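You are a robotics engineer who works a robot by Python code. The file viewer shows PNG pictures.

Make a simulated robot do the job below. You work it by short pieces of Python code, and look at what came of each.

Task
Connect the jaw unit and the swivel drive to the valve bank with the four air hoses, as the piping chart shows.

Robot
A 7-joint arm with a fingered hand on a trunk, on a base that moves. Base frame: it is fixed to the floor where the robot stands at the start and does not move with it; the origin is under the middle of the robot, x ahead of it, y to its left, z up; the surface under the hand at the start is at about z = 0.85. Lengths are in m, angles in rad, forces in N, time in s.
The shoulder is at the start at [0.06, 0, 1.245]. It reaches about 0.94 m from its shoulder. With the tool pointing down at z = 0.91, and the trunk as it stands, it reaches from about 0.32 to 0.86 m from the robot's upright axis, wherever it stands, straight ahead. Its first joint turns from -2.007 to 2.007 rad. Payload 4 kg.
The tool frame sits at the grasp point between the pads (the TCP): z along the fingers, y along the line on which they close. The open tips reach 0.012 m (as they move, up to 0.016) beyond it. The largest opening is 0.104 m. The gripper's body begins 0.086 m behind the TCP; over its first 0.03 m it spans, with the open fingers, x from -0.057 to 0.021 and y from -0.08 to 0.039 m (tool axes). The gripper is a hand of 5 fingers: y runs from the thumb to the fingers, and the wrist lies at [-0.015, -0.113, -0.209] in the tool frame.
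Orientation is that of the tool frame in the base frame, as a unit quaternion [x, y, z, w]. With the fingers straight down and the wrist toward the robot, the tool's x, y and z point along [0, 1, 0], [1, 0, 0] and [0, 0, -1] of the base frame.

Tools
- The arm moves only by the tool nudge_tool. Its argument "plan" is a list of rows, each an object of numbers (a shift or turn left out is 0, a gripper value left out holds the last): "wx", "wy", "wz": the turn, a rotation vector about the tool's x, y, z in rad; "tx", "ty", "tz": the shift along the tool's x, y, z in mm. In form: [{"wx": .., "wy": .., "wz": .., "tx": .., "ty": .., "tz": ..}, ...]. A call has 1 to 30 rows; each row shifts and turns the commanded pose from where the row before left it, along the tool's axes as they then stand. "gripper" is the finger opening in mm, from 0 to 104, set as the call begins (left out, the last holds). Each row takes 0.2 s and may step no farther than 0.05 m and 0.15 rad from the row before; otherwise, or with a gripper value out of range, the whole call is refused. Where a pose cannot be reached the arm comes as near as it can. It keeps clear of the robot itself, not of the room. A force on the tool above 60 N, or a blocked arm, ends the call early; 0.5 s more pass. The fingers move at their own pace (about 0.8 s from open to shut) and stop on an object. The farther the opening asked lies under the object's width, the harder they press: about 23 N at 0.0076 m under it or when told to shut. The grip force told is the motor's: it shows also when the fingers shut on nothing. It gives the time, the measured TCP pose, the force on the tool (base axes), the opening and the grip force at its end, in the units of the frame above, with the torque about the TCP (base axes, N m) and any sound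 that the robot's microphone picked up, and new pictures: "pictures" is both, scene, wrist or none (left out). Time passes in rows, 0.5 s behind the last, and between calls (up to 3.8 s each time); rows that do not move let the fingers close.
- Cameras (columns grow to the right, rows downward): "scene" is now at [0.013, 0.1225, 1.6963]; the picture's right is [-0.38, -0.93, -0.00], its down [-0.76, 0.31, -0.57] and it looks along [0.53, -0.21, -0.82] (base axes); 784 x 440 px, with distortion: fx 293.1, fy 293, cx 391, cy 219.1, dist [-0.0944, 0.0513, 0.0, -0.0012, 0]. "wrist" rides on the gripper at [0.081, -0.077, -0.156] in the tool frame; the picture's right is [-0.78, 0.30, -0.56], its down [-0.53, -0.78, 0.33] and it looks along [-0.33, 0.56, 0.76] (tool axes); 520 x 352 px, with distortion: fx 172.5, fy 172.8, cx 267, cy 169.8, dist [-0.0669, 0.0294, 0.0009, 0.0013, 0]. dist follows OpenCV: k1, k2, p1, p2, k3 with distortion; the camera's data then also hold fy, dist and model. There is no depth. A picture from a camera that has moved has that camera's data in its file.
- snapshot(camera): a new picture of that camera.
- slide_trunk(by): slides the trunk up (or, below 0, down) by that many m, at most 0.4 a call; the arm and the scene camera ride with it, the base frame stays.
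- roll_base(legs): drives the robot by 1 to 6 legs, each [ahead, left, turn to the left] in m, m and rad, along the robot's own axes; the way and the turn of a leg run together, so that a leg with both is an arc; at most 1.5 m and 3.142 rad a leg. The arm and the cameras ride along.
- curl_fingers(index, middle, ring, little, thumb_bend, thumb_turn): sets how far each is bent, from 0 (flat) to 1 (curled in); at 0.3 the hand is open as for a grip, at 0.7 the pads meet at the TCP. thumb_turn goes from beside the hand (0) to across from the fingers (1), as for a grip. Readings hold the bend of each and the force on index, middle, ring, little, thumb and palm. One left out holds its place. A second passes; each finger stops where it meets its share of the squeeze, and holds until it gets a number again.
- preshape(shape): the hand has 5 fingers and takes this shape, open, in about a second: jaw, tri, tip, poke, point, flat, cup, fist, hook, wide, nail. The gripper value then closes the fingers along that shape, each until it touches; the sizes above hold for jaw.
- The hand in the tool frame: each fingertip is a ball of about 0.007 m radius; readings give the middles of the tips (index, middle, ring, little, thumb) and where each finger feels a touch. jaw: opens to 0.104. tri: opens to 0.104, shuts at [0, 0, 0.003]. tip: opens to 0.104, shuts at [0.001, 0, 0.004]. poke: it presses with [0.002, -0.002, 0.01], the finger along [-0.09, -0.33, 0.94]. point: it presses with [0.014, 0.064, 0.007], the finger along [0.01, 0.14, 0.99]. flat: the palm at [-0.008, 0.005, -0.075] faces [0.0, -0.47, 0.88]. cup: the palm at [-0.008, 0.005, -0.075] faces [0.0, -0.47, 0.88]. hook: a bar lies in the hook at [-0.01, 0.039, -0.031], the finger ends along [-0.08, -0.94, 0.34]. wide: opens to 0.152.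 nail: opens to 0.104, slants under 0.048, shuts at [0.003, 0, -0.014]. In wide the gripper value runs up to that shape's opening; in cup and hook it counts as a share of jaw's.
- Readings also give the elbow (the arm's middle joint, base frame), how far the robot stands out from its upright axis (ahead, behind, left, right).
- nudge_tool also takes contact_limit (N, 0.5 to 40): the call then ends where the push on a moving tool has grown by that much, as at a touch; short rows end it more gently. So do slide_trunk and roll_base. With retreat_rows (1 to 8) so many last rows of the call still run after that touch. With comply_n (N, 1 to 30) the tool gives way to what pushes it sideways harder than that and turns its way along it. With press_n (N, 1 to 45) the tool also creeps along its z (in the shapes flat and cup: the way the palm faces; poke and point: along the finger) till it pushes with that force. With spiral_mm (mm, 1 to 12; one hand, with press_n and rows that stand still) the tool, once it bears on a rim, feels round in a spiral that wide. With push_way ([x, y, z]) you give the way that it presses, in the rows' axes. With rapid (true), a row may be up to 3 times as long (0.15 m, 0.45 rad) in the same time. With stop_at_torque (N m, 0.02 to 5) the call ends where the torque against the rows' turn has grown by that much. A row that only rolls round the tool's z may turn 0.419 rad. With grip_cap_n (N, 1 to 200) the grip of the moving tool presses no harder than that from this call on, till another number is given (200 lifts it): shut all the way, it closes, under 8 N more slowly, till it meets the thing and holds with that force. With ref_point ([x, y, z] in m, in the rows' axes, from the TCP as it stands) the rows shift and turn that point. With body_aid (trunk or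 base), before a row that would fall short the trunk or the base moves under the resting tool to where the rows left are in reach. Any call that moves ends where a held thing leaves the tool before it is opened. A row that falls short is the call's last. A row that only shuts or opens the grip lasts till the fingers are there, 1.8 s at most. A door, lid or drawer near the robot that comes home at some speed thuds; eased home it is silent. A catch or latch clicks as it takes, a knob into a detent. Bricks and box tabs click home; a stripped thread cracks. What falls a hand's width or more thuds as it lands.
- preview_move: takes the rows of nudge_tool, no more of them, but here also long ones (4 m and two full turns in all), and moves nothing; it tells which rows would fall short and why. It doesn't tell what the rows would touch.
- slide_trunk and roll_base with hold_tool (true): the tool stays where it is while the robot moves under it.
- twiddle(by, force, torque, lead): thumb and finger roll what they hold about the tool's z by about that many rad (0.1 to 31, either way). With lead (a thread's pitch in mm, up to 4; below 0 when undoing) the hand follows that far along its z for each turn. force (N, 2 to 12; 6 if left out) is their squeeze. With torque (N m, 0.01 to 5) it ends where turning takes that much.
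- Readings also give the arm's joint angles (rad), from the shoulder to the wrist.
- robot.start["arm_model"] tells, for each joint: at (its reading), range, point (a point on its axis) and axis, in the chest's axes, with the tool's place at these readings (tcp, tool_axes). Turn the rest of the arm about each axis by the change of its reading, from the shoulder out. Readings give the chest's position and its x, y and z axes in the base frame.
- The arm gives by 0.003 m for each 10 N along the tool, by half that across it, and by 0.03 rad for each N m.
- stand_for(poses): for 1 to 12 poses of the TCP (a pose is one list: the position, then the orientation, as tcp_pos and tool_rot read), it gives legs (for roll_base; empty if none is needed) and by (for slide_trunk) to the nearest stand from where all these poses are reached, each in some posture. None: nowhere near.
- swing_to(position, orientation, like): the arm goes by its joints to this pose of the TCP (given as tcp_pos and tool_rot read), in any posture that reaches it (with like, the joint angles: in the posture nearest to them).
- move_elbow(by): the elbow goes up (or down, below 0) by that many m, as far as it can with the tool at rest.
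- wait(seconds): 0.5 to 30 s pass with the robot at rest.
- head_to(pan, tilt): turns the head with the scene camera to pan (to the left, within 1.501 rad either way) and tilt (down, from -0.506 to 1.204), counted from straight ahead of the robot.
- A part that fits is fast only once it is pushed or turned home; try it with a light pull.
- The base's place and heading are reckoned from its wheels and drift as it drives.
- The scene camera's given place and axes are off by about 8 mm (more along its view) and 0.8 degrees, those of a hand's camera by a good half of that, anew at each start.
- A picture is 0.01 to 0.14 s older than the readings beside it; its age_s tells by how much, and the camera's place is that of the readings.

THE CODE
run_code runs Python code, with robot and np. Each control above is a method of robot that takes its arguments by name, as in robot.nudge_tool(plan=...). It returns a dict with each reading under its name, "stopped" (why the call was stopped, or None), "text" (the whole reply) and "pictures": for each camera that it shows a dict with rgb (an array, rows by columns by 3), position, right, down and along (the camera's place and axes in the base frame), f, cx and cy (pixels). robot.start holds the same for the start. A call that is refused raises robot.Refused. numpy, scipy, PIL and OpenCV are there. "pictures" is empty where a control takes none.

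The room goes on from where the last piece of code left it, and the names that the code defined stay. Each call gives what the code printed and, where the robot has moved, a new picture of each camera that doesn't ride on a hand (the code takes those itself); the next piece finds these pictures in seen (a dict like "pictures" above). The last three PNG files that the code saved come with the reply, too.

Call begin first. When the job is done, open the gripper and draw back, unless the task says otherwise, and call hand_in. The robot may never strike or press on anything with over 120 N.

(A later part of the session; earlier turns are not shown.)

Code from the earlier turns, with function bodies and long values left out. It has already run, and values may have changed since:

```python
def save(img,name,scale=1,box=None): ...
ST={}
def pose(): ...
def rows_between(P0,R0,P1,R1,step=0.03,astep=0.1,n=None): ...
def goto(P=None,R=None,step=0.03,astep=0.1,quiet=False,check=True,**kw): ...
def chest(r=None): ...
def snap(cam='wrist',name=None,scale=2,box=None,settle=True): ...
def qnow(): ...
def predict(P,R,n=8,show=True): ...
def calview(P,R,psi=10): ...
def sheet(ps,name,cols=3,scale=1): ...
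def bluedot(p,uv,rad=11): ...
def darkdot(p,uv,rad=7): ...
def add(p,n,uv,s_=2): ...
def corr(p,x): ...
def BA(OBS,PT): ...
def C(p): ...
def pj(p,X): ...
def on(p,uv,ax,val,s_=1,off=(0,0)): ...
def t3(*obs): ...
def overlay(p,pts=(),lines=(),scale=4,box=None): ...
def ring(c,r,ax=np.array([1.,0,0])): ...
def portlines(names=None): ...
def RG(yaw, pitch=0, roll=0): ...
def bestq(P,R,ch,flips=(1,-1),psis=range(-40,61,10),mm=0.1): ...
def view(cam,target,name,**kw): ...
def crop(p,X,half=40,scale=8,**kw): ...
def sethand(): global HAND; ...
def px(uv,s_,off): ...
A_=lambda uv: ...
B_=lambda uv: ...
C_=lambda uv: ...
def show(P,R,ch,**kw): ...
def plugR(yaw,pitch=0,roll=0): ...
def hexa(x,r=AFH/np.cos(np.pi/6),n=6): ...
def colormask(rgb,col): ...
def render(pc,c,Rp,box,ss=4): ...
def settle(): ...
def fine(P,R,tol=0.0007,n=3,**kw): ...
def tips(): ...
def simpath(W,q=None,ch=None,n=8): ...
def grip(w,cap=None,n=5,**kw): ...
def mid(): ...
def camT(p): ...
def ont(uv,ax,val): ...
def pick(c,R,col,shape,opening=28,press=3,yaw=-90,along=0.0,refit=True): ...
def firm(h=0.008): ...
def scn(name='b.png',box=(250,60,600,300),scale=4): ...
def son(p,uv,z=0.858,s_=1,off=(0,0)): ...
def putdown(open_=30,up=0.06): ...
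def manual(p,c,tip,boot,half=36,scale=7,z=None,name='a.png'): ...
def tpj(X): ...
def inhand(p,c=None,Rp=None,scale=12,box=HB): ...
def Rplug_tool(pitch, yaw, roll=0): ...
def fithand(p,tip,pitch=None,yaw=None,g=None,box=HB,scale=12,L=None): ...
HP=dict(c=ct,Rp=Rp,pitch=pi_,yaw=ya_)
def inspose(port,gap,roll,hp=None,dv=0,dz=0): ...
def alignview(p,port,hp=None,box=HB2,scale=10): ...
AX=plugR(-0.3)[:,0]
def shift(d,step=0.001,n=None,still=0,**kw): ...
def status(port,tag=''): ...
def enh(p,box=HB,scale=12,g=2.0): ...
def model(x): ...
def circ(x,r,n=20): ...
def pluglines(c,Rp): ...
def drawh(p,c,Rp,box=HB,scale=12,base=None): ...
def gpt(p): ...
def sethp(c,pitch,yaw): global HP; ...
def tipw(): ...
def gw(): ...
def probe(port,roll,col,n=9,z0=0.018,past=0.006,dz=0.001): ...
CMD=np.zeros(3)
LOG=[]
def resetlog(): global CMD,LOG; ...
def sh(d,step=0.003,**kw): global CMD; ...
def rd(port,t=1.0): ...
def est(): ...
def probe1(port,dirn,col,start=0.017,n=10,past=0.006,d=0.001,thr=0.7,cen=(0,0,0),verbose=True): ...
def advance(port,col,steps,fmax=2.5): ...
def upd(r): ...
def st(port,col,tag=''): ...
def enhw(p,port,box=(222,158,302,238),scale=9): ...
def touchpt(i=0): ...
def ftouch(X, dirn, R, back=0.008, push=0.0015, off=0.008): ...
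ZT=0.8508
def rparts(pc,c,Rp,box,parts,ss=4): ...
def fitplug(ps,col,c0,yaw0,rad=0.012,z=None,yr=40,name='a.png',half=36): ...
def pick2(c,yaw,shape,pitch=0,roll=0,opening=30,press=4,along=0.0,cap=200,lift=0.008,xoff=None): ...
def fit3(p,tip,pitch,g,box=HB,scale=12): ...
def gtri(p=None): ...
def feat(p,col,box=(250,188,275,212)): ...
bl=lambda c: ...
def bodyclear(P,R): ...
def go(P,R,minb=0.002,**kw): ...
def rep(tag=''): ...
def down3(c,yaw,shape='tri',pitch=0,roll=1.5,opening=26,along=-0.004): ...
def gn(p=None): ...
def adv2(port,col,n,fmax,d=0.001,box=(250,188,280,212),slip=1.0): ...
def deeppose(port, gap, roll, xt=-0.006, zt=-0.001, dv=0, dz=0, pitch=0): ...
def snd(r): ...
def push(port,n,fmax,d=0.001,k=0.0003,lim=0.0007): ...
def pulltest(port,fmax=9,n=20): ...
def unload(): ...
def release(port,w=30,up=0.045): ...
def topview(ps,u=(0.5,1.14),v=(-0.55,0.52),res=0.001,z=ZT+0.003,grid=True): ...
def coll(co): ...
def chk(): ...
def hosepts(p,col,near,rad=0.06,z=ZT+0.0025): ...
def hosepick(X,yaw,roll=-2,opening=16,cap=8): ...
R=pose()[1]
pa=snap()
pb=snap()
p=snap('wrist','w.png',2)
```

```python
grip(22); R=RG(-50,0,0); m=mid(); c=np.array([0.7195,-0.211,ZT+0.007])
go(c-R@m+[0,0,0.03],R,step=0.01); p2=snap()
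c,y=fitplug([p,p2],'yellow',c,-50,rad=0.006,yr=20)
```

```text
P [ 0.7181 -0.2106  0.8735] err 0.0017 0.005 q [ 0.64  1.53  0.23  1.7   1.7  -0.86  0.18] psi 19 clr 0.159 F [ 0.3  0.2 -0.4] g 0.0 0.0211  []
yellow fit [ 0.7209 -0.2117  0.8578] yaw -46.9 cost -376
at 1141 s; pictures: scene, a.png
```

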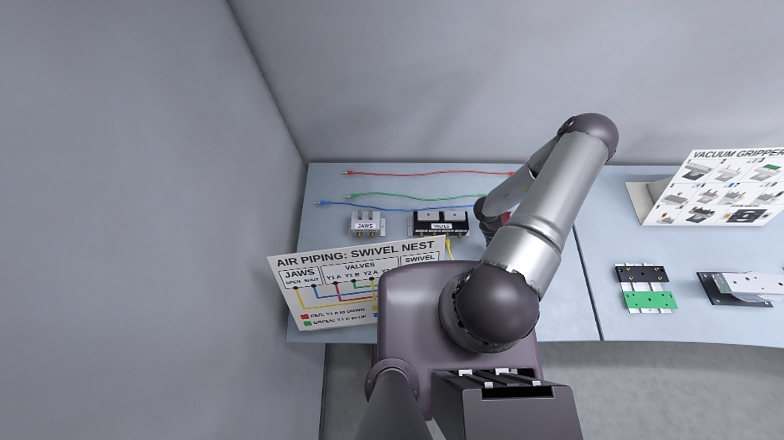

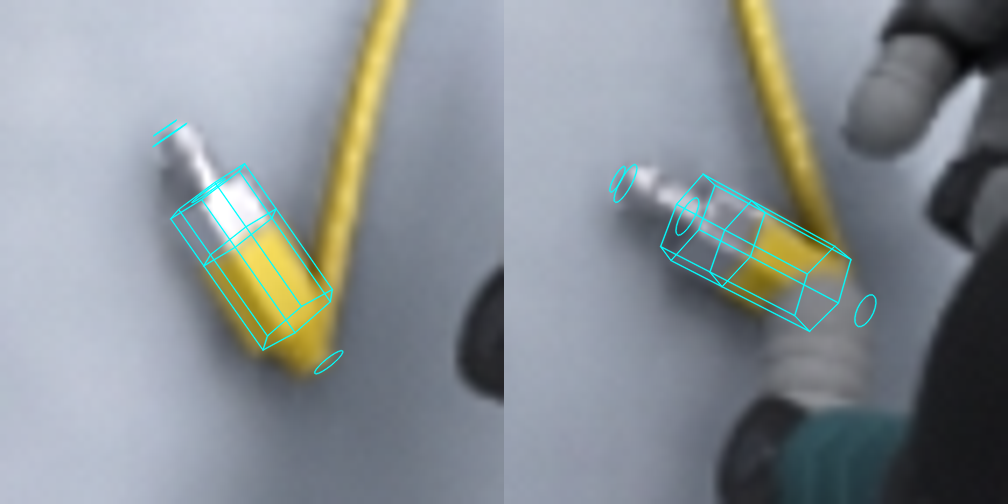

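```python
y=-49; c=c+plugR(y)@[-0.001,0.0003,0]
R=RG(y,0,0); NB=(238,165,308,235)
def npick(c,y,opening=24,along=0.0):
    R=RG(y,0,0); grip(opening); m=mid(); Pg=c+plugR(y)@[along,0,0]-R@m
    fine(Pg+[0,0,0.016],R,tol=0.001)
    upd(robot.nudge_tool(plan=rows_between(*pose(),Pg+[0,0,-0.006],R,0.002),contact_limit=3))
    upd(robot.nudge_tool(plan=[{}]*3,press_n=3)); rep('down'); p0=snap(settle=False)
    grip(0,cap=5,n=6,press_n=3); rep('shut'); pa=snap(settle=False)
    firm(); rep('firm'); settle(); pb=snap(settle=False)
    sheet([enh(q_,NB,8) for q_ in (p0,pa,pb)],'a.png',3); return pa,pb
pa,pb=npick(c,y,22,0.001)
```

```text
down t1149 w 0.022 g 0.1 ff [0.0, 0.0, 0.1, 0.0, 0.1, 0.0] F [0.  0.2 1.5] 
    touch [None, None, None] tips [[1.5, 17.9, -14.2], [-7.8, -4.2, -47.3], [2.7, -19.7, -15.7]]
shut t1151 w 0.0098 g 5.6 ff [3.3, 0.1, 0.0, 0.0, 4.1, 0.0] F [-1.2 -0.7  3.5] 
    touch [[3.9, 6.0, -9.7], None, [-0.5, -9.6, -9.9]] tips [[2.7, 10.8, -13.9], [-7.7, -3.5, -55.1], [2.6, -13.6, -14.9]]
firm 22.5 [19.5, 0.0, 0.1, 0.1, 20.5, 0.0] [[0.0014, 0.0062, -0.0084], None, None, None, [0.0003, -0.0079, -0.0107]] [0.0026, 0.0114, -0.0126] [0.0021, -0.0129, -0.0152]
firm t1154 w 0.0069 g 22.5 ff [19.5, 0.0, 0.1, 0.1, 20.5, 0.0] F [ 0.1 -0.1  0. ] 
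    touch [[1.4, 6.2, -8.4], None, [0.3, -7.9, -10.7]] tips [[2.6, 11.4, -12.6], [-8.2, -3.1, -57.6], [2.1, -12.9, -15.2]]
at 1155 s; pictures: scene, a.png
```

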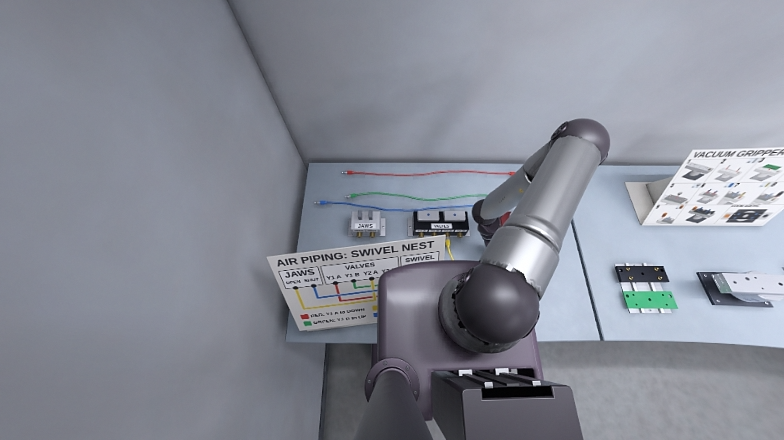

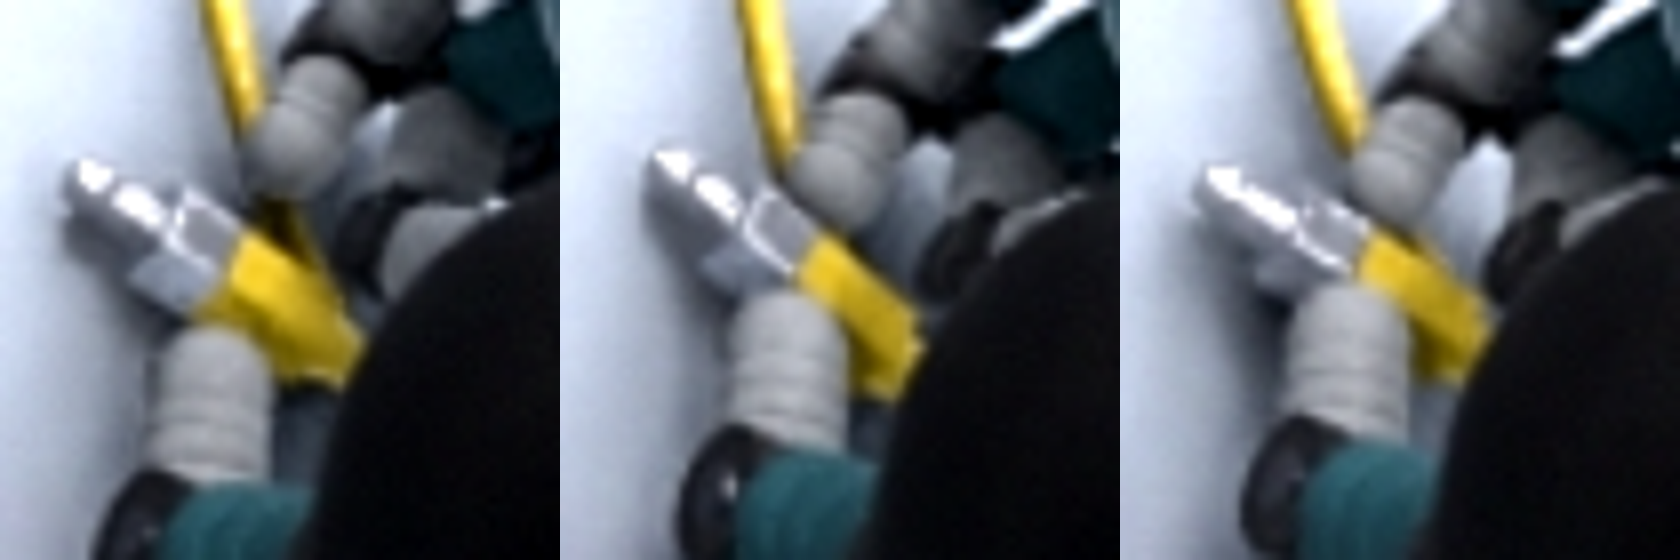

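```python
sethand(); P0,R0=pose()
go(P0+[0,0,0.015],R0,step=0.005)
go(np.array([0.735,-0.165,0.868]),RG(25),step=0.006,astep=0.05); pa=snap()
r=goto([0.735,-0.165,0.843],RG(25),step=0.003,contact_limit=2,quiet=True); grip(30); shift([0,0,0.035],step=0.006); p=snap('wrist','w.png',2)
c,y=fitplug([p],'yellow',(0.738,-0.164),25,rad=0.009)
```

```text
P [ 0.7177 -0.2098  0.8692] err 0.0017 0.002 q [ 0.64  1.53  0.23  1.69  1.68 -0.86  0.18] psi 18 clr 0.158 F [-0.4 -0.7 -0.7] g 23.1 0.0069  []
P [ 0.7359 -0.1675  0.8694] err 0.0030 0.002 q [ 0.32  1.61 -0.03  1.98  0.52 -0.99  0.41] psi -3 clr 0.052 F [ 0.4  0.1 -0.3] g 22.5 0.0068  []
t 1164.8 P [ 0.7346 -0.1646  0.8503] x [ 0.91  0.42 -0.  ] z [ 0. -0. -1.] F [-0.2  0.6 -0.2] w 0.0068 g 23.2 stop stopped in row 9: the force on the tool changed by as much as was asked; the commanded pose now lies on the row's line, as far along as the tool got
   q [0.321, 1.665, -0.023, 1.927, 0.534, -0.99, 0.41] elbow [ 0.821 -0.103  1.374] ff [21.6, 0.0, 0.0, 0.0, 21.3, 0.0] {'touch': [[0.0004, 0.0057, -0.0083], None, None, None, [-0.0007, -0.0077, -0.0096]], "joints allow a turn about the tool's z of": [5.411, -2.618], 'stopped in row 9': "the force on the tool changed by as much as was asked; the commanded pose now lies on the row's line, as far along as the tool got"}
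yellow fit [ 0.7362 -0.1599  0.8578] yaw 29.7 cost -139
at 1169 s; pictures: scene, w.png, a.png
```

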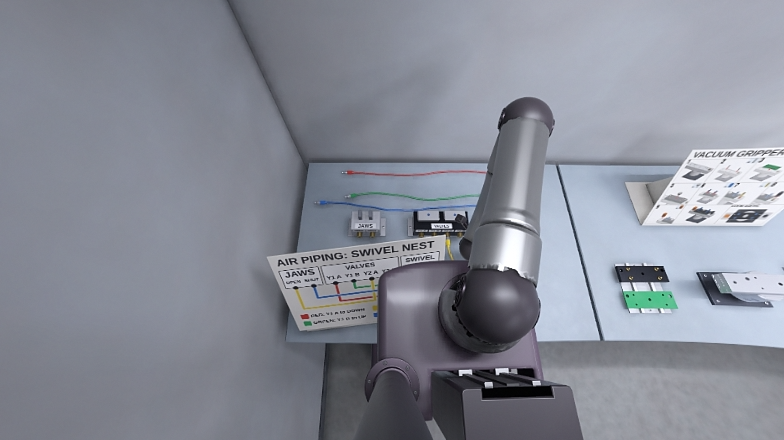

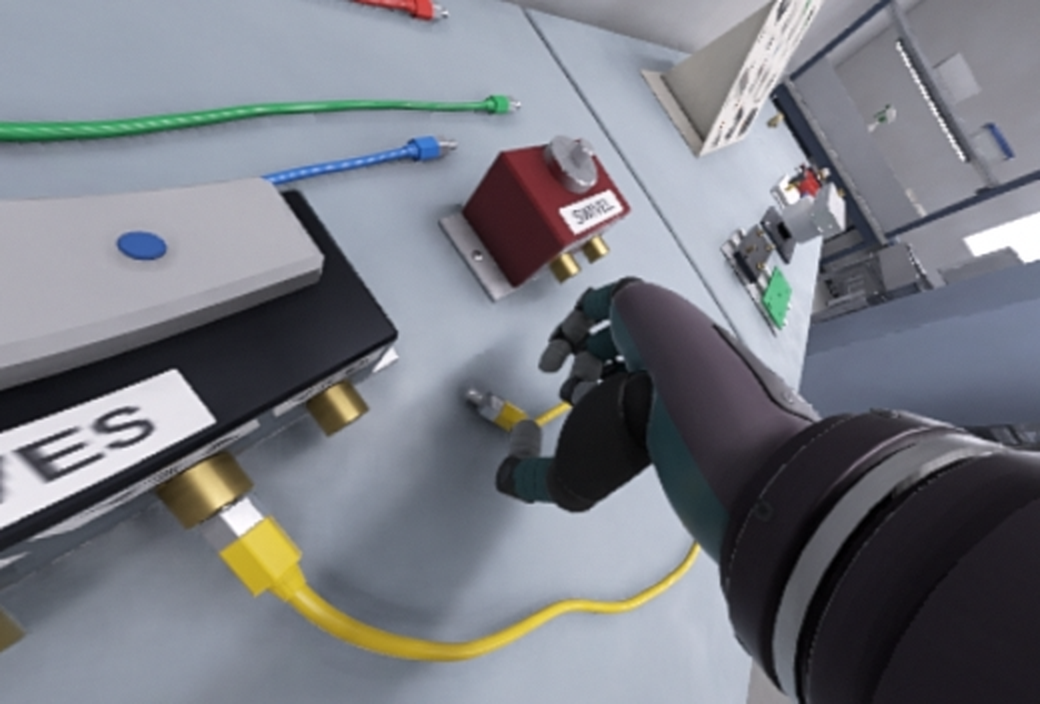

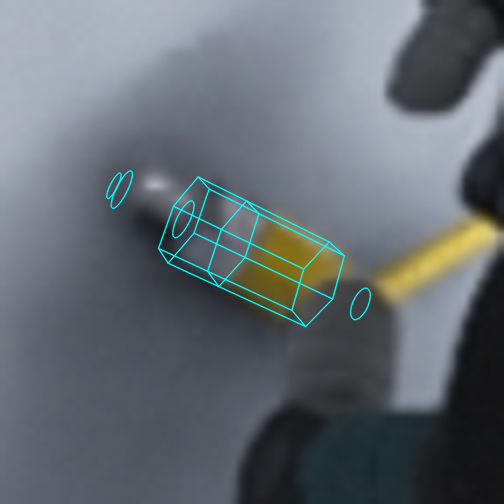

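```python
def look(col,c,y,h=0.03,back=0.014,rad=0.006,yr=20,opening=36):
    R=RG(y,0,0); grip(opening); m=mid(); go(c-R@m+[0,0,h]+R@[-back,-0.002,0],R,step=0.012); p=snap()
    c,y=fitplug([p],col,c,y,rad=rad,yr=yr,name='c.png'); return p,c,y
p,c,y=look('yellow',c+plugR(y)@[-0.003,0,0],25)
```

```text
P [ 0.7204 -0.1653  0.8755] err 0.0032 0.002 q [ 0.34  1.62 -0.04  2.02  0.5  -1.03  0.44] psi -4 clr 0.044 F [-0.1 -0.8  0.3] g 0.0 0.0363  []
yellow fit [ 0.7332 -0.1611  0.8578] yaw 24.1 cost -255
at 1172 s; pictures: scene, c.png
```

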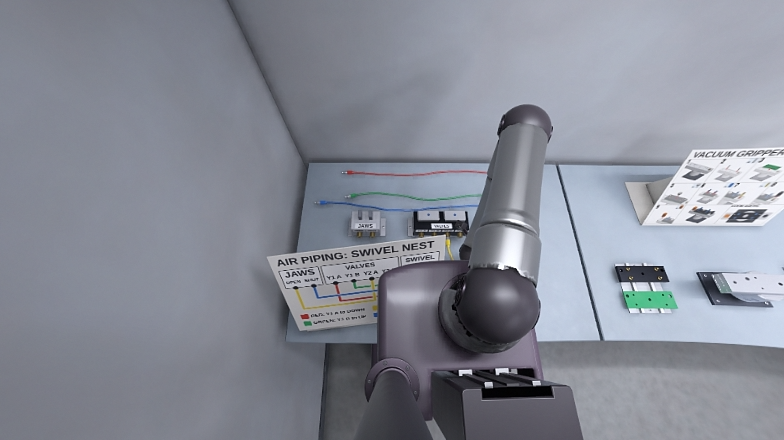

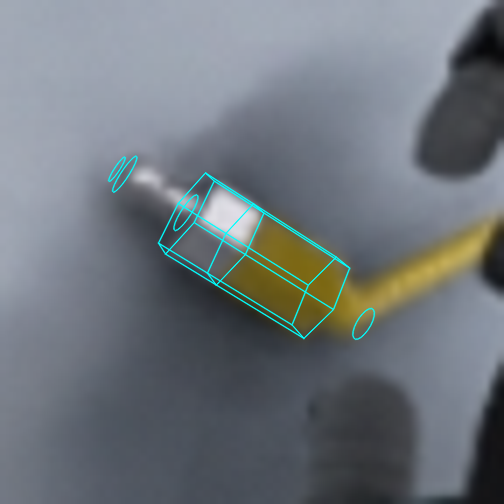

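```python
c=c+plugR(y)@[-0.001,0,0]; print(bodyclear(c-RG(y)@mid(),RG(y)))
pa,pb=npick(c,y,26,-0.002)
```

```text
0.03080000000000007
down t1181 w 0.0274 g 0.1 ff [2.8, 0.0, 0.0, 0.0, 0.0, 0.0] F [ 0.7 -0.3  2. ] 
    touch [[5.9, 16.5, -7.1], None, None] tips [[2.1, 19.9, -13.5], [-9.0, -4.1, -47.3], [2.1, -21.4, -16.2]]
shut t1183 w 0.0118 g 5.0 ff [7.4, 0.1, 0.0, 0.1, 6.4, 0.0] F [ 0.2 -0.2  2.9] 
    touch [[4.0, 8.7, -12.7], None, [2.9, -9.0, -13.3]] tips [[2.9, 11.6, -13.9], [-9.2, -3.2, -54.6], [2.8, -15.5, -15.9]]
firm 23.2 [18.9, 0.0, 0.1, 0.0, 18.8, 0.0] [[0.0025, 0.0062, -0.0147], None, None, None, [0.0026, -0.0097, -0.0136]] [0.0039, 0.0098, -0.0151] [0.0016, -0.0133, -0.0144]
firm t1185 w 0.0089 g 23.2 ff [18.9, 0.0, 0.1, 0.0, 18.8, 0.0] F [-0.3 -0.  -0.3] 
    touch [[2.5, 6.2, -14.7], None, [2.6, -9.7, -13.6]] tips [[3.9, 9.8, -15.1], [-9.1, -2.5, -58.0], [1.6, -13.3, -14.4]]
at 1186 s; pictures: scene, a.png
```

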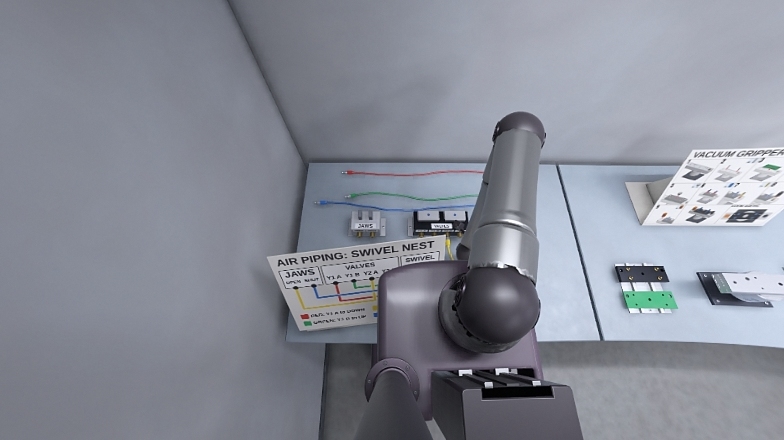

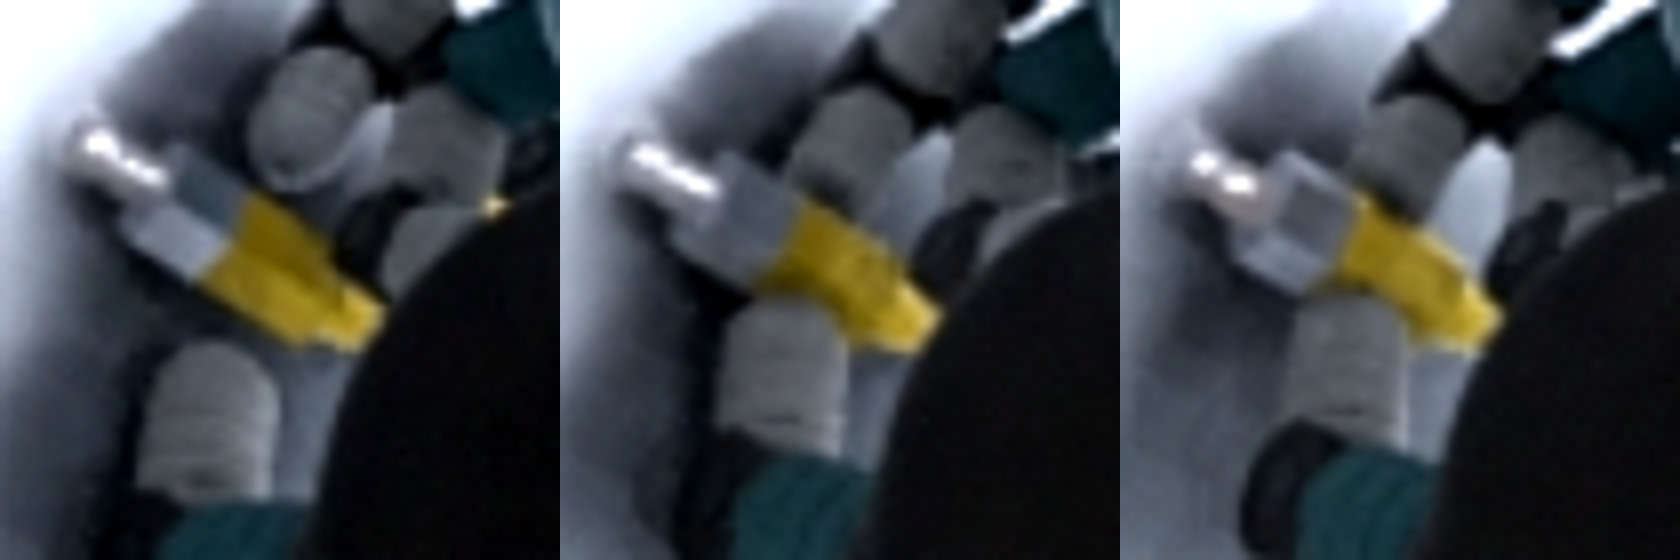

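```python
def gavg(n=4):
    gs=[]
    for k in range(n): settle(); gs.append(gn())
    return np.mean(gs,0)
g=gavg(); print(g); pb=snap(settle=False)
ca,ya=fit3(pa,(66,150),0,gn(pa),box=NB,scale=8)
for pit in (0,5,10,15): fit3(pb,(76,163),pit,g,box=NB,scale=8)
sheet([drawh(pa,ca,Rplug_tool(0,ya),NB,10),enh(pb,NB,10)],'a.png',2)
```

```text
[ 0.0024 -0.0017 -0.0137]
pitch 0.0 yaw -2.4 ahead 0.0009 tip [ 0.0318 -0.0014 -0.013 ]
pitch 0.0 yaw -1.8 ahead 0.0003 tip [ 0.0302 -0.0025 -0.0137]
pitch 5.0 yaw -4.4 ahead 0.0013 tip [ 0.031  -0.0039 -0.0162]
pitch 10.0 yaw -6.9 ahead 0.0027 tip [ 0.0319 -0.0053 -0.0189]
pitch 15.0 yaw -9.4 ahead 0.0045 tip [ 0.0329 -0.0069 -0.0219]
at 1188 s; pictures: scene, a.png
```

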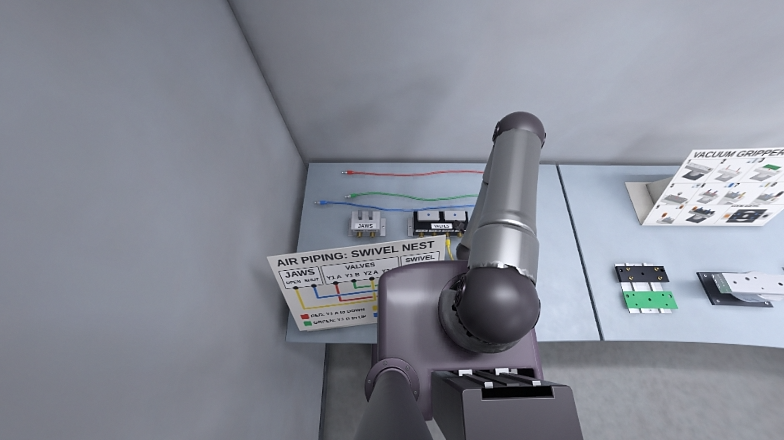

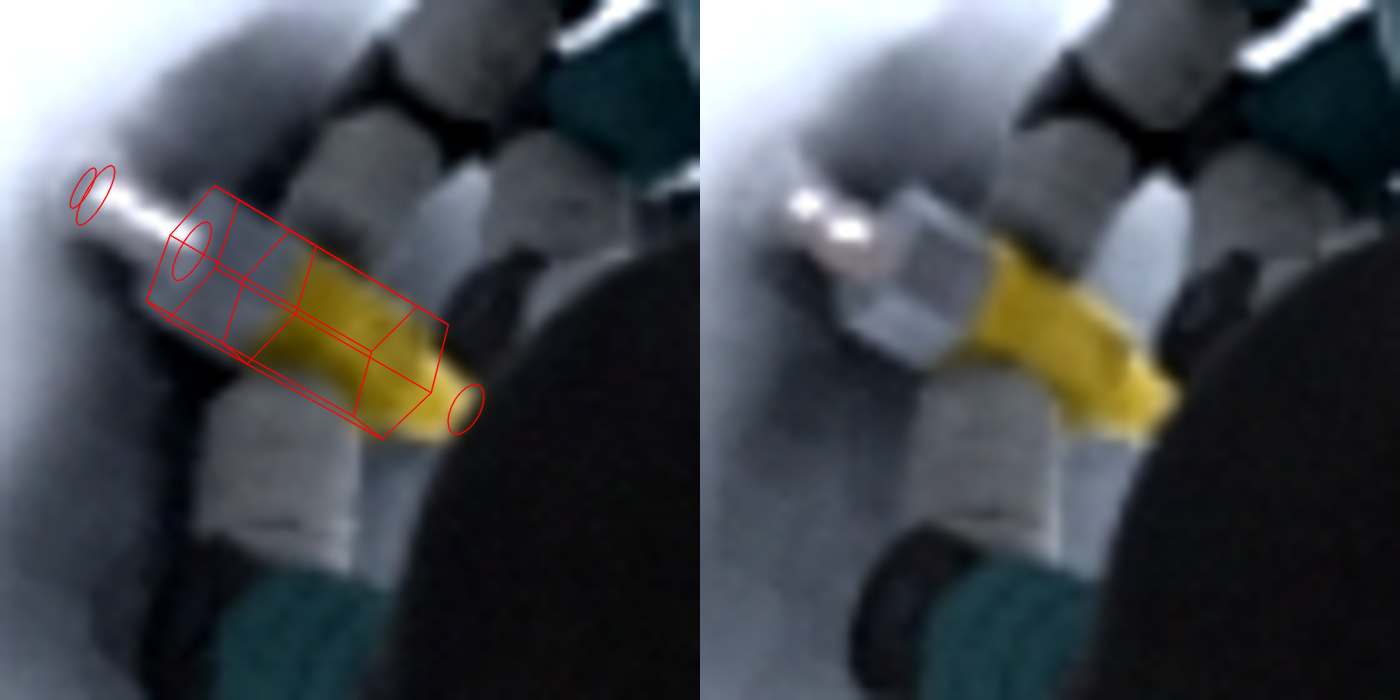

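```python
sethp(g+Rplug_tool(2,-3)[:,0]*0.0012,2,-3); sethand(); port='OPEN'
for roll in (0,10,20):
    P,R=inspose(port,0.015,roll); Pe,_=inspose(port,-0.012,roll); print('== roll',roll,bodyclear(Pe,R),show(P,R,chest(),flips=(-1,),psis=range(0,81,5)))
    simpath([(np.array([0.74,-0.16,0.96]),RG(-10,0,15)),(np.array([0.79,-0.08,0.975]),RG(-15,5,15)),(np.array([0.79,0.1,0.97]),RG(-15,5,roll)),(np.array([0.77,0.26,0.96]),RG(-5,5,roll)),(P+[0,0,0.04],R),(P,R),(Pe,R)])
```

```text
== roll 0 0.012490320657008433  c0.067 psi50 [-0.5  1.7  0.7  1.3  1.9 -1.3  0.2] (18, 23) box0.039|
[ 0.74 -0.16  0.96] clear 0.051 chest 0.089 margin 0.54 |q6|min 0.48 [ 0.45  1.19  0.03  2.12  1.01 -0.48  0.34] psi 2 (23, 24)
[ 0.79  -0.08   0.975] clear 0.076 chest 0.106 margin 0.54 |q6|min 0.40 [ 0.23  1.13  0.13  2.    1.8  -0.5  -0.17] psi 8 (23, 24)
[0.79 0.1  0.97] clear 0.071 chest 0.148 margin 0.65 |q6|min 0.56 [-0.22  1.29  0.37  1.73  2.16 -1.02 -0.  ] psi 24 (30, 24)
[0.77 0.26 0.96] clear 0.069 chest 0.114 margin 0.63 |q6|min 1.04 [-0.53  1.41  0.51  1.43  2.23 -1.23 -0.01] psi 33 (21, 23)
[0.7365 0.2616 0.9132] clear 0.058 chest 0.090 margin 0.64 |q6|min 1.14 [-0.62  1.51  0.47  1.43  2.17 -1.14  0.11] psi 32 (20, 23)
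[0.7365 0.2616 0.8732] clear 0.058 chest 0.070 margin 0.69 |q6|min 1.12 [-0.64  1.61  0.45  1.33  2.16 -1.12  0.1 ] psi 32 (18, 23)
[0.7635 0.2616 0.8732] clear 0.061 chest 0.070 margin 0.70 |q6|min 1.12 [-0.61  1.62  0.44  1.27  2.16 -1.15  0.03] psi 32 (18, 23)
== roll 10 0.011756062711626297  c0.069 psi70 [-0.2  1.8  0.9  1.5  1.5 -1.3  0.3] (19, 23) box0.039|
[ 0.74 -0.16  0.96] clear 0.051 chest 0.089 margin 0.54 |q6|min 0.48 [ 0.45  1.19  0.03  2.12  1.01 -0.48  0.34] psi 2 (23, 24)
[ 0.79  -0.08   0.975] clear 0.076 chest 0.106 margin 0.54 |q6|min 0.40 [ 0.23  1.13  0.13  2.    1.8  -0.5  -0.17] psi 8 (23, 24)
[0.79 0.1  0.97] clear 0.068 chest 0.159 margin 0.65 |q6|min 0.54 [-0.13  1.23  0.37  1.85  2.07 -0.82  0.02] psi 23 (30, 24)
[0.77 0.26 0.96] clear 0.065 chest 0.130 margin 0.70 |q6|min 0.84 [-0.44  1.35  0.52  1.58  2.16 -1.02  0.02] psi 33 (23, 23)
[0.7366 0.264  0.9131] clear 0.055 chest 0.107 margin 0.71 |q6|min 0.93 [-0.54  1.45  0.47  1.57  2.09 -0.93  0.16] psi 32 (21, 23)
[0.7366 0.264  0.8731] clear 0.055 chest 0.088 margin 0.78 |q6|min 0.91 [-0.56  1.55  0.45  1.47  2.07 -0.91  0.15] psi 32 (19, 23)
[0.7636 0.264  0.8731] clear 0.061 chest 0.088 margin 0.79 |q6|min 0.91 [-0.53  1.56  0.45  1.42  2.08 -0.94  0.08] psi 32 (19, 23)
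== roll 20 0.011588520983771299  c0.064 psi65 [-0.2  1.8  0.8  1.6  1.5 -1.1  0.3] (20, 23) box0.039|
[ 0.74 -0.16  0.96] clear 0.051 chest 0.089 margin 0.54 |q6|min 0.48 [ 0.45  1.19  0.03  2.12  1.01 -0.48  0.34] psi 2 (23, 24)
[ 0.79  -0.08   0.975] clear 0.076 chest 0.106 margin 0.54 |q6|min 0.40 [ 0.23  1.13  0.13  2.    1.8  -0.5  -0.17] psi 8 (23, 24)
[0.79 0.1  0.97] clear 0.068 chest 0.165 margin 0.64 |q6|min 0.51 [-0.05  1.19  0.35  1.95  1.96 -0.61  0.05] psi 22 (30, 24)
[0.77 0.26 0.96] clear 0.060 chest 0.141 margin 0.73 |q6|min 0.63 [-0.35  1.3   0.52  1.71  2.06 -0.81  0.06] psi 33 (23, 23)
[0.7366 0.2664 0.9135] clear 0.051 chest 0.119 margin 0.81 |q6|min 0.72 [-0.47  1.4   0.45  1.69  1.97 -0.72  0.22] psi 31 (21, 23)
[0.7366 0.2664 0.8735] clear 0.051 chest 0.100 margin 0.90 |q6|min 0.69 [-0.5   1.51  0.42  1.6   1.94 -0.69  0.22] psi 31 (20, 23)
[0.7636 0.2664 0.8735] clear 0.058 chest 0.101 margin 0.89 |q6|min 0.69 [-0.45  1.51  0.43  1.54  1.97 -0.72  0.13] psi 31 (20, 23)
at 1188 s; pictures: none, as the robot has not moved
```

```python
ROLL=10; P,R=inspose(port,0.015,ROLL)
go(pose()[0]+[0,0,0.04],pose()[1],step=0.008)
go(np.array([0.745,-0.16,0.96]),RG(-10,0,10),step=0.01,astep=0.05)
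go(np.array([0.785,-0.08,0.975]),RG(-15,3,10),step=0.01); p1=snap()
go(np.array([0.785,0.1,0.97]),RG(-15,3,ROLL),step=0.01); p2=snap()
sheet([p1,p2],'a.png',2,1.5)
```

```text
P [ 0.7292 -0.1642  0.8911] err 0.0012 0.003 q [ 0.32  1.56 -0.02  2.05  0.53 -1.01  0.43] psi -3 clr 0.040 F [-0.7  0.  -0.4] g 23.7 0.0089  []
P [ 0.7458 -0.1608  0.9594] err 0.0013 0.005 q [ 0.38  1.21  0.05  2.1   1.11 -0.57  0.31] psi 3 clr 0.073 F [-0.1 -0.   0. ] g 23.3 0.0088  []
P [ 0.7825 -0.0795  0.9747] err 0.0026 0.009 q [ 0.23  1.16  0.2   2.02  1.69 -0.65  0.  ] psi 12 clr 0.070 F [-0.2  0.6 -0.3] g 22.8 0.0088  []
P [0.7892 0.1023 0.9732] err 0.0057 0.003 q [-0.07  1.25  0.46  1.88  1.95 -0.88  0.14] psi 29 clr 0.064 F [ 0.7  0.3 -0.4] g 23.0 0.0088  []
at 1200 s; pictures: scene, a.png
```

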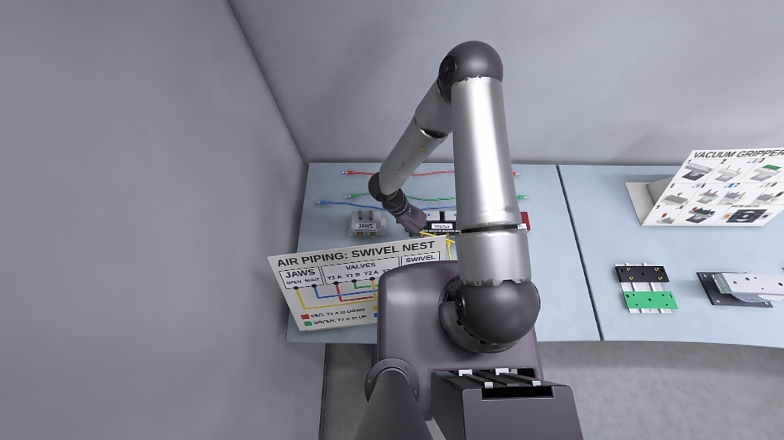

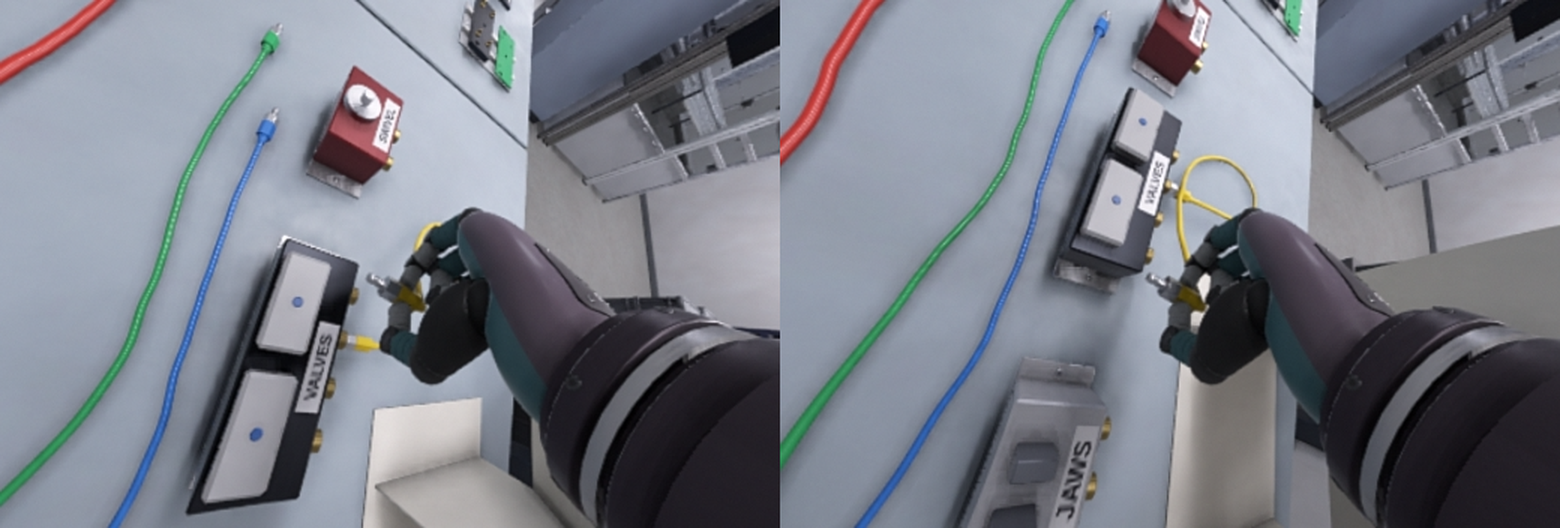

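```python
go(np.array([0.765,0.20,0.955]),RG(-8,3,ROLL),step=0.008)
go(P+[0.003,0,0.05],R,step=0.008); go(P,R,step=0.006,contact_limit=3); fine(P,R)
resetlog(); F=rd(port); p=snap('wrist','w.png',2,settle=False); rep(); print(est())
IB=(228,155,308,235)
sheet([enhw(p,port,IB,9),drawh(p,HP['c'],HP['Rp'],IB,9)],'a.png',2)
```

```text
P [0.7635 0.1983 0.9514] err 0.0042 0.003 q [-0.29  1.36  0.54  1.74  1.97 -0.97  0.19] psi 35 clr 0.069 F [ 0.4 -0.9 -0.6] g 22.8 0.0088  []
P [0.7396 0.2625 0.9241] err 0.0018 0.008 q [-0.45  1.47  0.58  1.58  1.98 -1.03  0.2 ] psi 40 clr 0.059 F [-0.5 -0.1 -0.1] g 22.9 0.0078  []
P [0.7374 0.2664 0.8739] err 0.0026 0.004 q [-0.49  1.59  0.55  1.48  1.94 -0.99  0.2 ] psi 40 clr 0.060 F [ 0.7  0.4 -0.6] g 22.7 0.0078  []
 t1212 w 0.0078 g 22.9 ff [20.3, 0.0, 0.1, 0.0, 20.3, 0.0] F [ 0.3  0.1 -0.4] 
    touch [[3.0, 6.5, -14.6], None, [2.4, -8.2, -13.2]] tips [[4.1, 10.0, -14.2], [-9.1, -2.5, -58.0], [1.7, -13.2, -16.2]]
[-0.015  -0.0004  0.0003]
at 1213 s; pictures: scene, w.png, a.png
```

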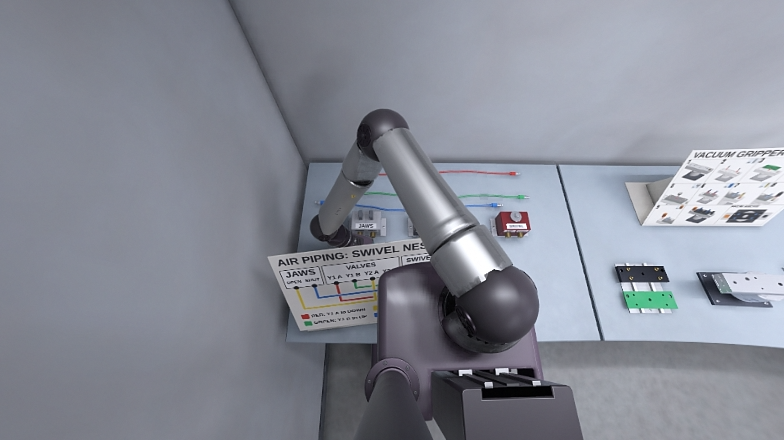

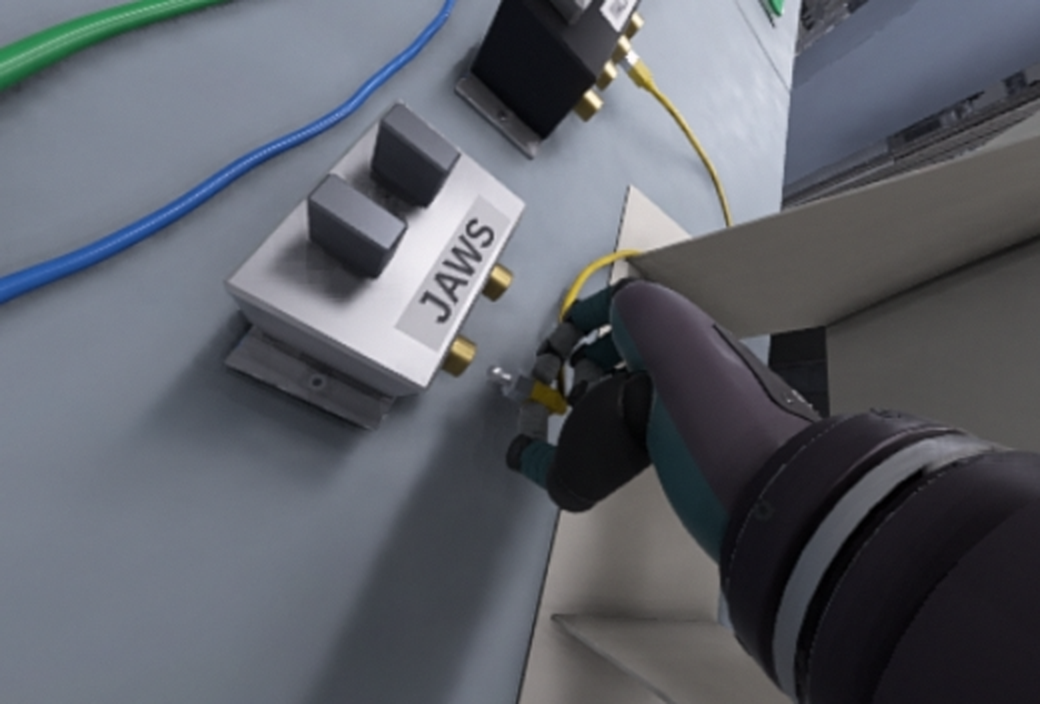

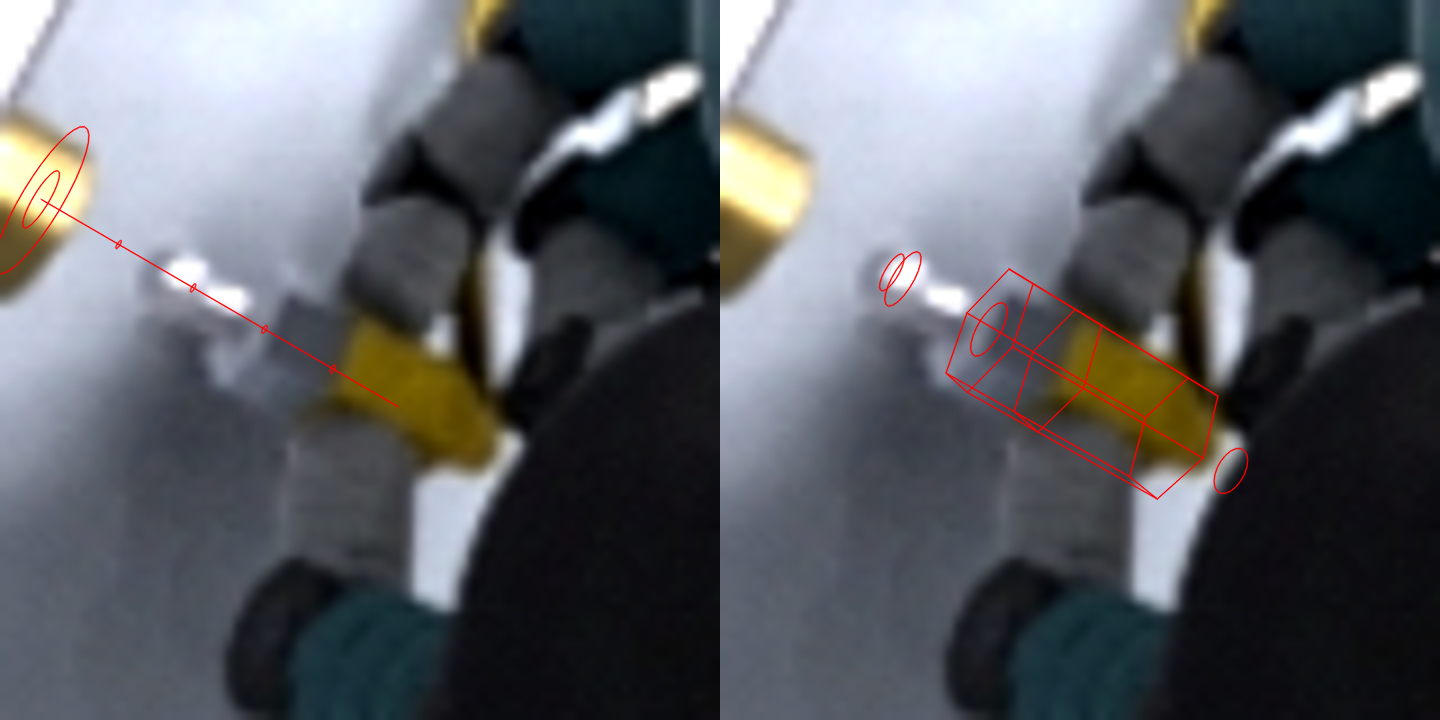

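```python
def probe2(port,dirn,start=0.0175,past=0.005,thr=0.75,cen=(0,0,0),n=14):
    dirn=np.array(dirn,float); cen=np.array(cen,float); cen=cen-dirn*(cen@dirn)
    e=est(); sh([min(0,-0.007-e[0]),0,0]); e=est(); sh(np.array([e[0],0,0])+cen+dirn*start-e); F0=rd(port,2.0)
    r=sh([past-est()[0],0,0],step=0.002,contact_limit=2.0); rec=[]
    if r['stopped']: shift([-0.008,0,0]); resetlog(); rd(port); return None
    for k in range(n):
        F=rd(port,1.2)-F0
        if F@dirn>0.4: F=(F+rd(port,1.5)-F0)/2
        rec.append((CMD@dirn,F@dirn))
        if F@dirn>thr or k==n-1: break
        sh(-dirn*0.001)
    off=np.mean(LOG,0)@dirn
    print('  ',' '.join('%.1f:%.2f'%((a+off)*1000,b) for a,b in rec))
    ct=np.mean([a+off+b/550 for a,b in rec[-2:] if b>0.3] or [np.nan])
    sh(dirn*0.004); e=est(); sh([-0.008-e[0],0,0]); return ct
zt=probe2(port,[0,0,1]); print('top',zt)
dz=zt-0.0124
vl=probe2(port,[0,1,0],cen=(0,0,dz)); print('left',vl); rep()
```

```text
17.9:0.35 16.9:0.11 15.9:0.17 14.9:0.27 13.9:0.14 12.9:0.34 11.9:0.76
top 0.013372085693435672
   17.5:-0.18 16.5:-0.22 15.5:0.01 14.5:0.26 13.5:0.24 12.5:1.23
left 0.014716038057745852
 t1257 w 0.0069 g 23.1 ff [21.3, 0.0, 0.1, 0.0, 20.8, 0.0] F [-0.   0.5 -0.4] 
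    touch [[3.3, 6.3, -15.0], None, [3.3, -8.2, -14.3]] tips [[4.8, 10.3, -14.3], [-9.1, -2.5, -58.0], [1.9, -12.9, -15.1]]
at 1257 s; pictures: scene
```

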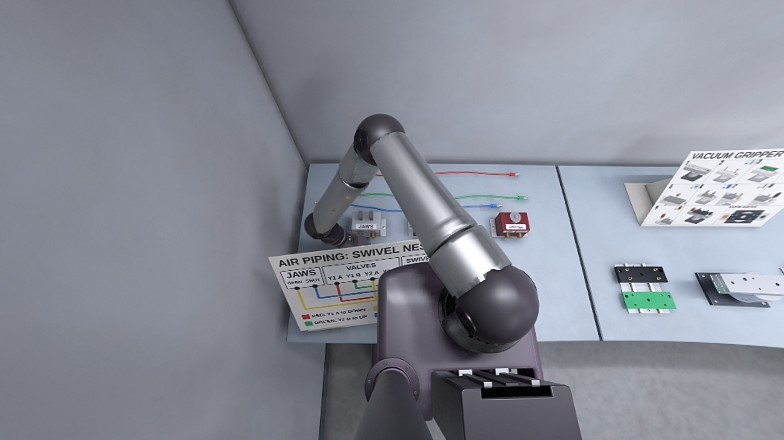

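```python
def feed(port,col,dv,dz,fmax=8.5,emax=0.0115):
    e=est(); sh(np.array([-0.007,dv,dz])-e); F0=rd(port,1.5); p0=snap(settle=False); f0=feat(p0,col,(262,186,285,212)); out=[p0]
    for d in [0.002,0.002]+[0.001]*18:
        r=sh(AX*d,step=0.001); snd(r); F=rd(port,0.7); p=snap(settle=False); out.append(p); f=feat(p,col,(262,186,285,212))-f0; e=est()
        print((e*1000).round(1),'F',F.round(1),ST['r']['gripper_width'],f.round(1))
        lim=min(fmax,2.8+max(0,e[0]*1000)*1.0)
        if -F[0]>lim or np.linalg.norm(F[1:])>2.2 or np.linalg.norm(f[:2])>1.0 or CMD[0]+LOG[0][0]>emax or ST['r']['gripper_width']<0.004: break
    sheet([enh(q_,IB,6) for q_ in (out[0],out[len(out)//2],out[-1])],'a.png',3); return out
out=feed(port,'yellow',0.0012,0.0006)
```

```text
[-5.1  1.2  0.6] F [ 0.3 -0.1 -0.2] 0.0069 [-0.1  0.4 -6.9]
[-3.1  1.2  0.7] F [-0.1 -0.   0. ] 0.0069 [0.2 0.1 2. ]
[-2.2  1.2  0.6] F [-1.1  0.   0.1] 0.0069 [0.5 0.  1.5]
[-1.2  1.2  0.6] F [-2.5 -0.1 -0.1] 0.0069 [ 0.6 -0.1  3.4]
[-0.3  1.1  0.6] F [-4.2 -0.  -0.5] 0.0069 [ 0.9 -0.1  1.5]
at 1267 s; pictures: scene, a.png
```

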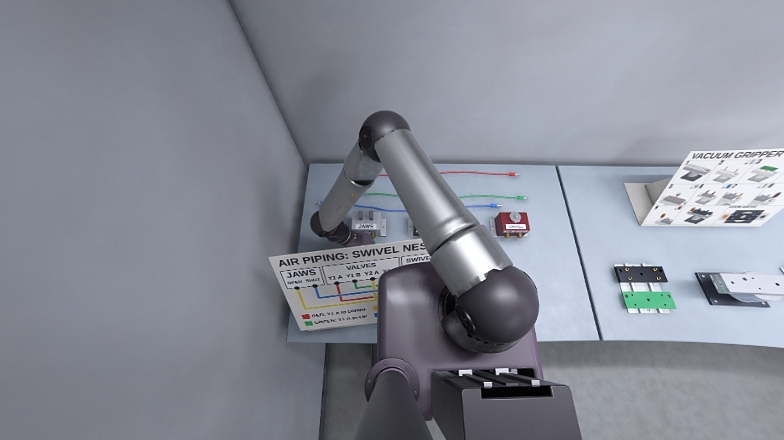

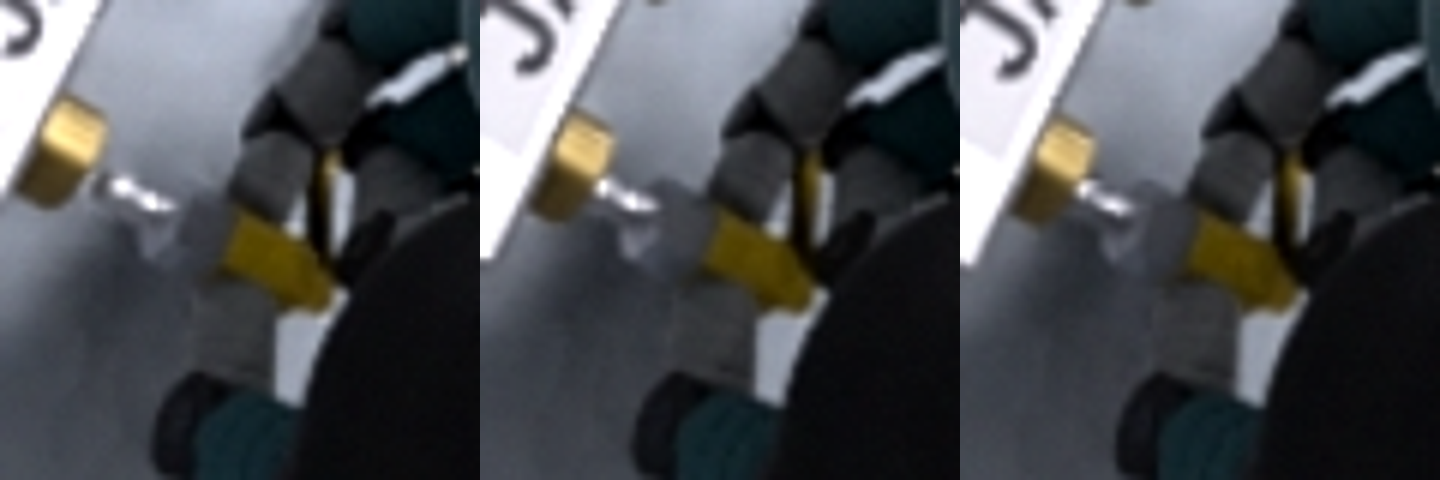

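```python
e=est(); sh([-0.008-e[0],0,0]); print(rd(port))
zb=probe2(port,[0,0,-1],cen=(0,0.0012,0),past=0.002,thr=1.0,start=0.019); print('bot',zb)
zt=probe2(port,[0,0,1],cen=(0,0.0012,0),past=0.002,thr=1.0,start=0.016); print('top',zt)
dz=(zt-zb)/2
vr=probe2(port,[0,-1,0],cen=(0,0,dz),past=0.002,thr=1.0,start=0.016); print('right',vr); rep()
```

```text
[-0.0774  0.1087 -0.21  ]
   19.2:-0.18 18.2:-0.36 17.2:0.24 16.2:-0.08 15.2:-0.15 14.2:-0.05 13.2:-0.38 12.2:-0.02 11.2:0.59 10.2:0.82 9.2:1.11
bot 0.011486118158548358
   16.1:-0.14 15.1:-0.18 14.1:-0.03 13.1:0.03 12.1:0.56 11.1:0.73 10.1:1.37
top 0.012537499109922315
   16.0:0.15 15.0:-0.02 14.0:-0.11 13.0:0.89 12.0:2.08
right 0.01520837757228373
 t1341 w 0.0064 g 23.4 ff [21.4, 0.1, 0.1, 0.0, 21.2, 0.0] F [ 1.1  0.2 -0.6] 
    touch [[3.6, 5.4, -14.2], None, [1.3, -7.8, -15.3]] tips [[5.3, 10.7, -14.0], [-9.1, -2.5, -58.0], [0.7, -12.0, -16.0]]
at 1341 s; pictures: scene
```

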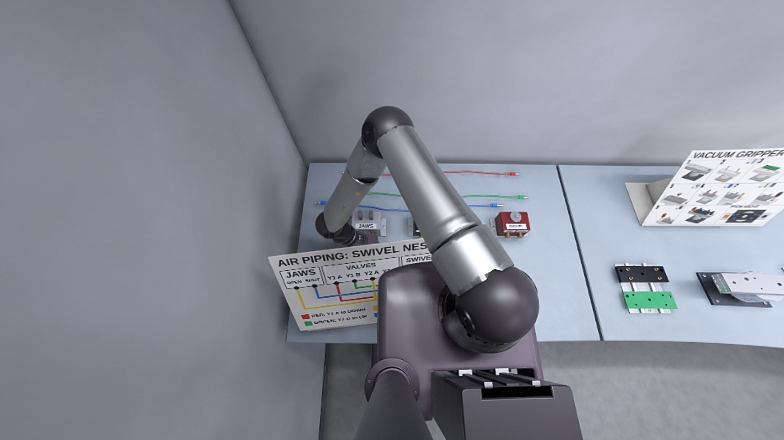

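```python
grip(0,cap=14,n=4); e=est(); sh(np.array([-0.008,0,0.0004])-e); rd(port); p=snap(settle=False); rep()
sheet([enhw(p,port,IB,9),drawh(p,HP['c'],HP['Rp'],IB,9)],'a.png',2)
```

```text
t1344 w 0.007 g 14.4 ff [14.0, 0.1, 0.1, 0.1, 13.7, 0.0] F [ 0.1  0.1 -0.2] 
    touch [[3.2, 6.2, -13.7], None, [2.7, -8.1, -14.6]] tips [[2.8, 10.4, -14.2], [-9.1, -2.5, -58.0], [3.0, -13.3, -15.5]]
at 1344 s; pictures: scene, a.png
```

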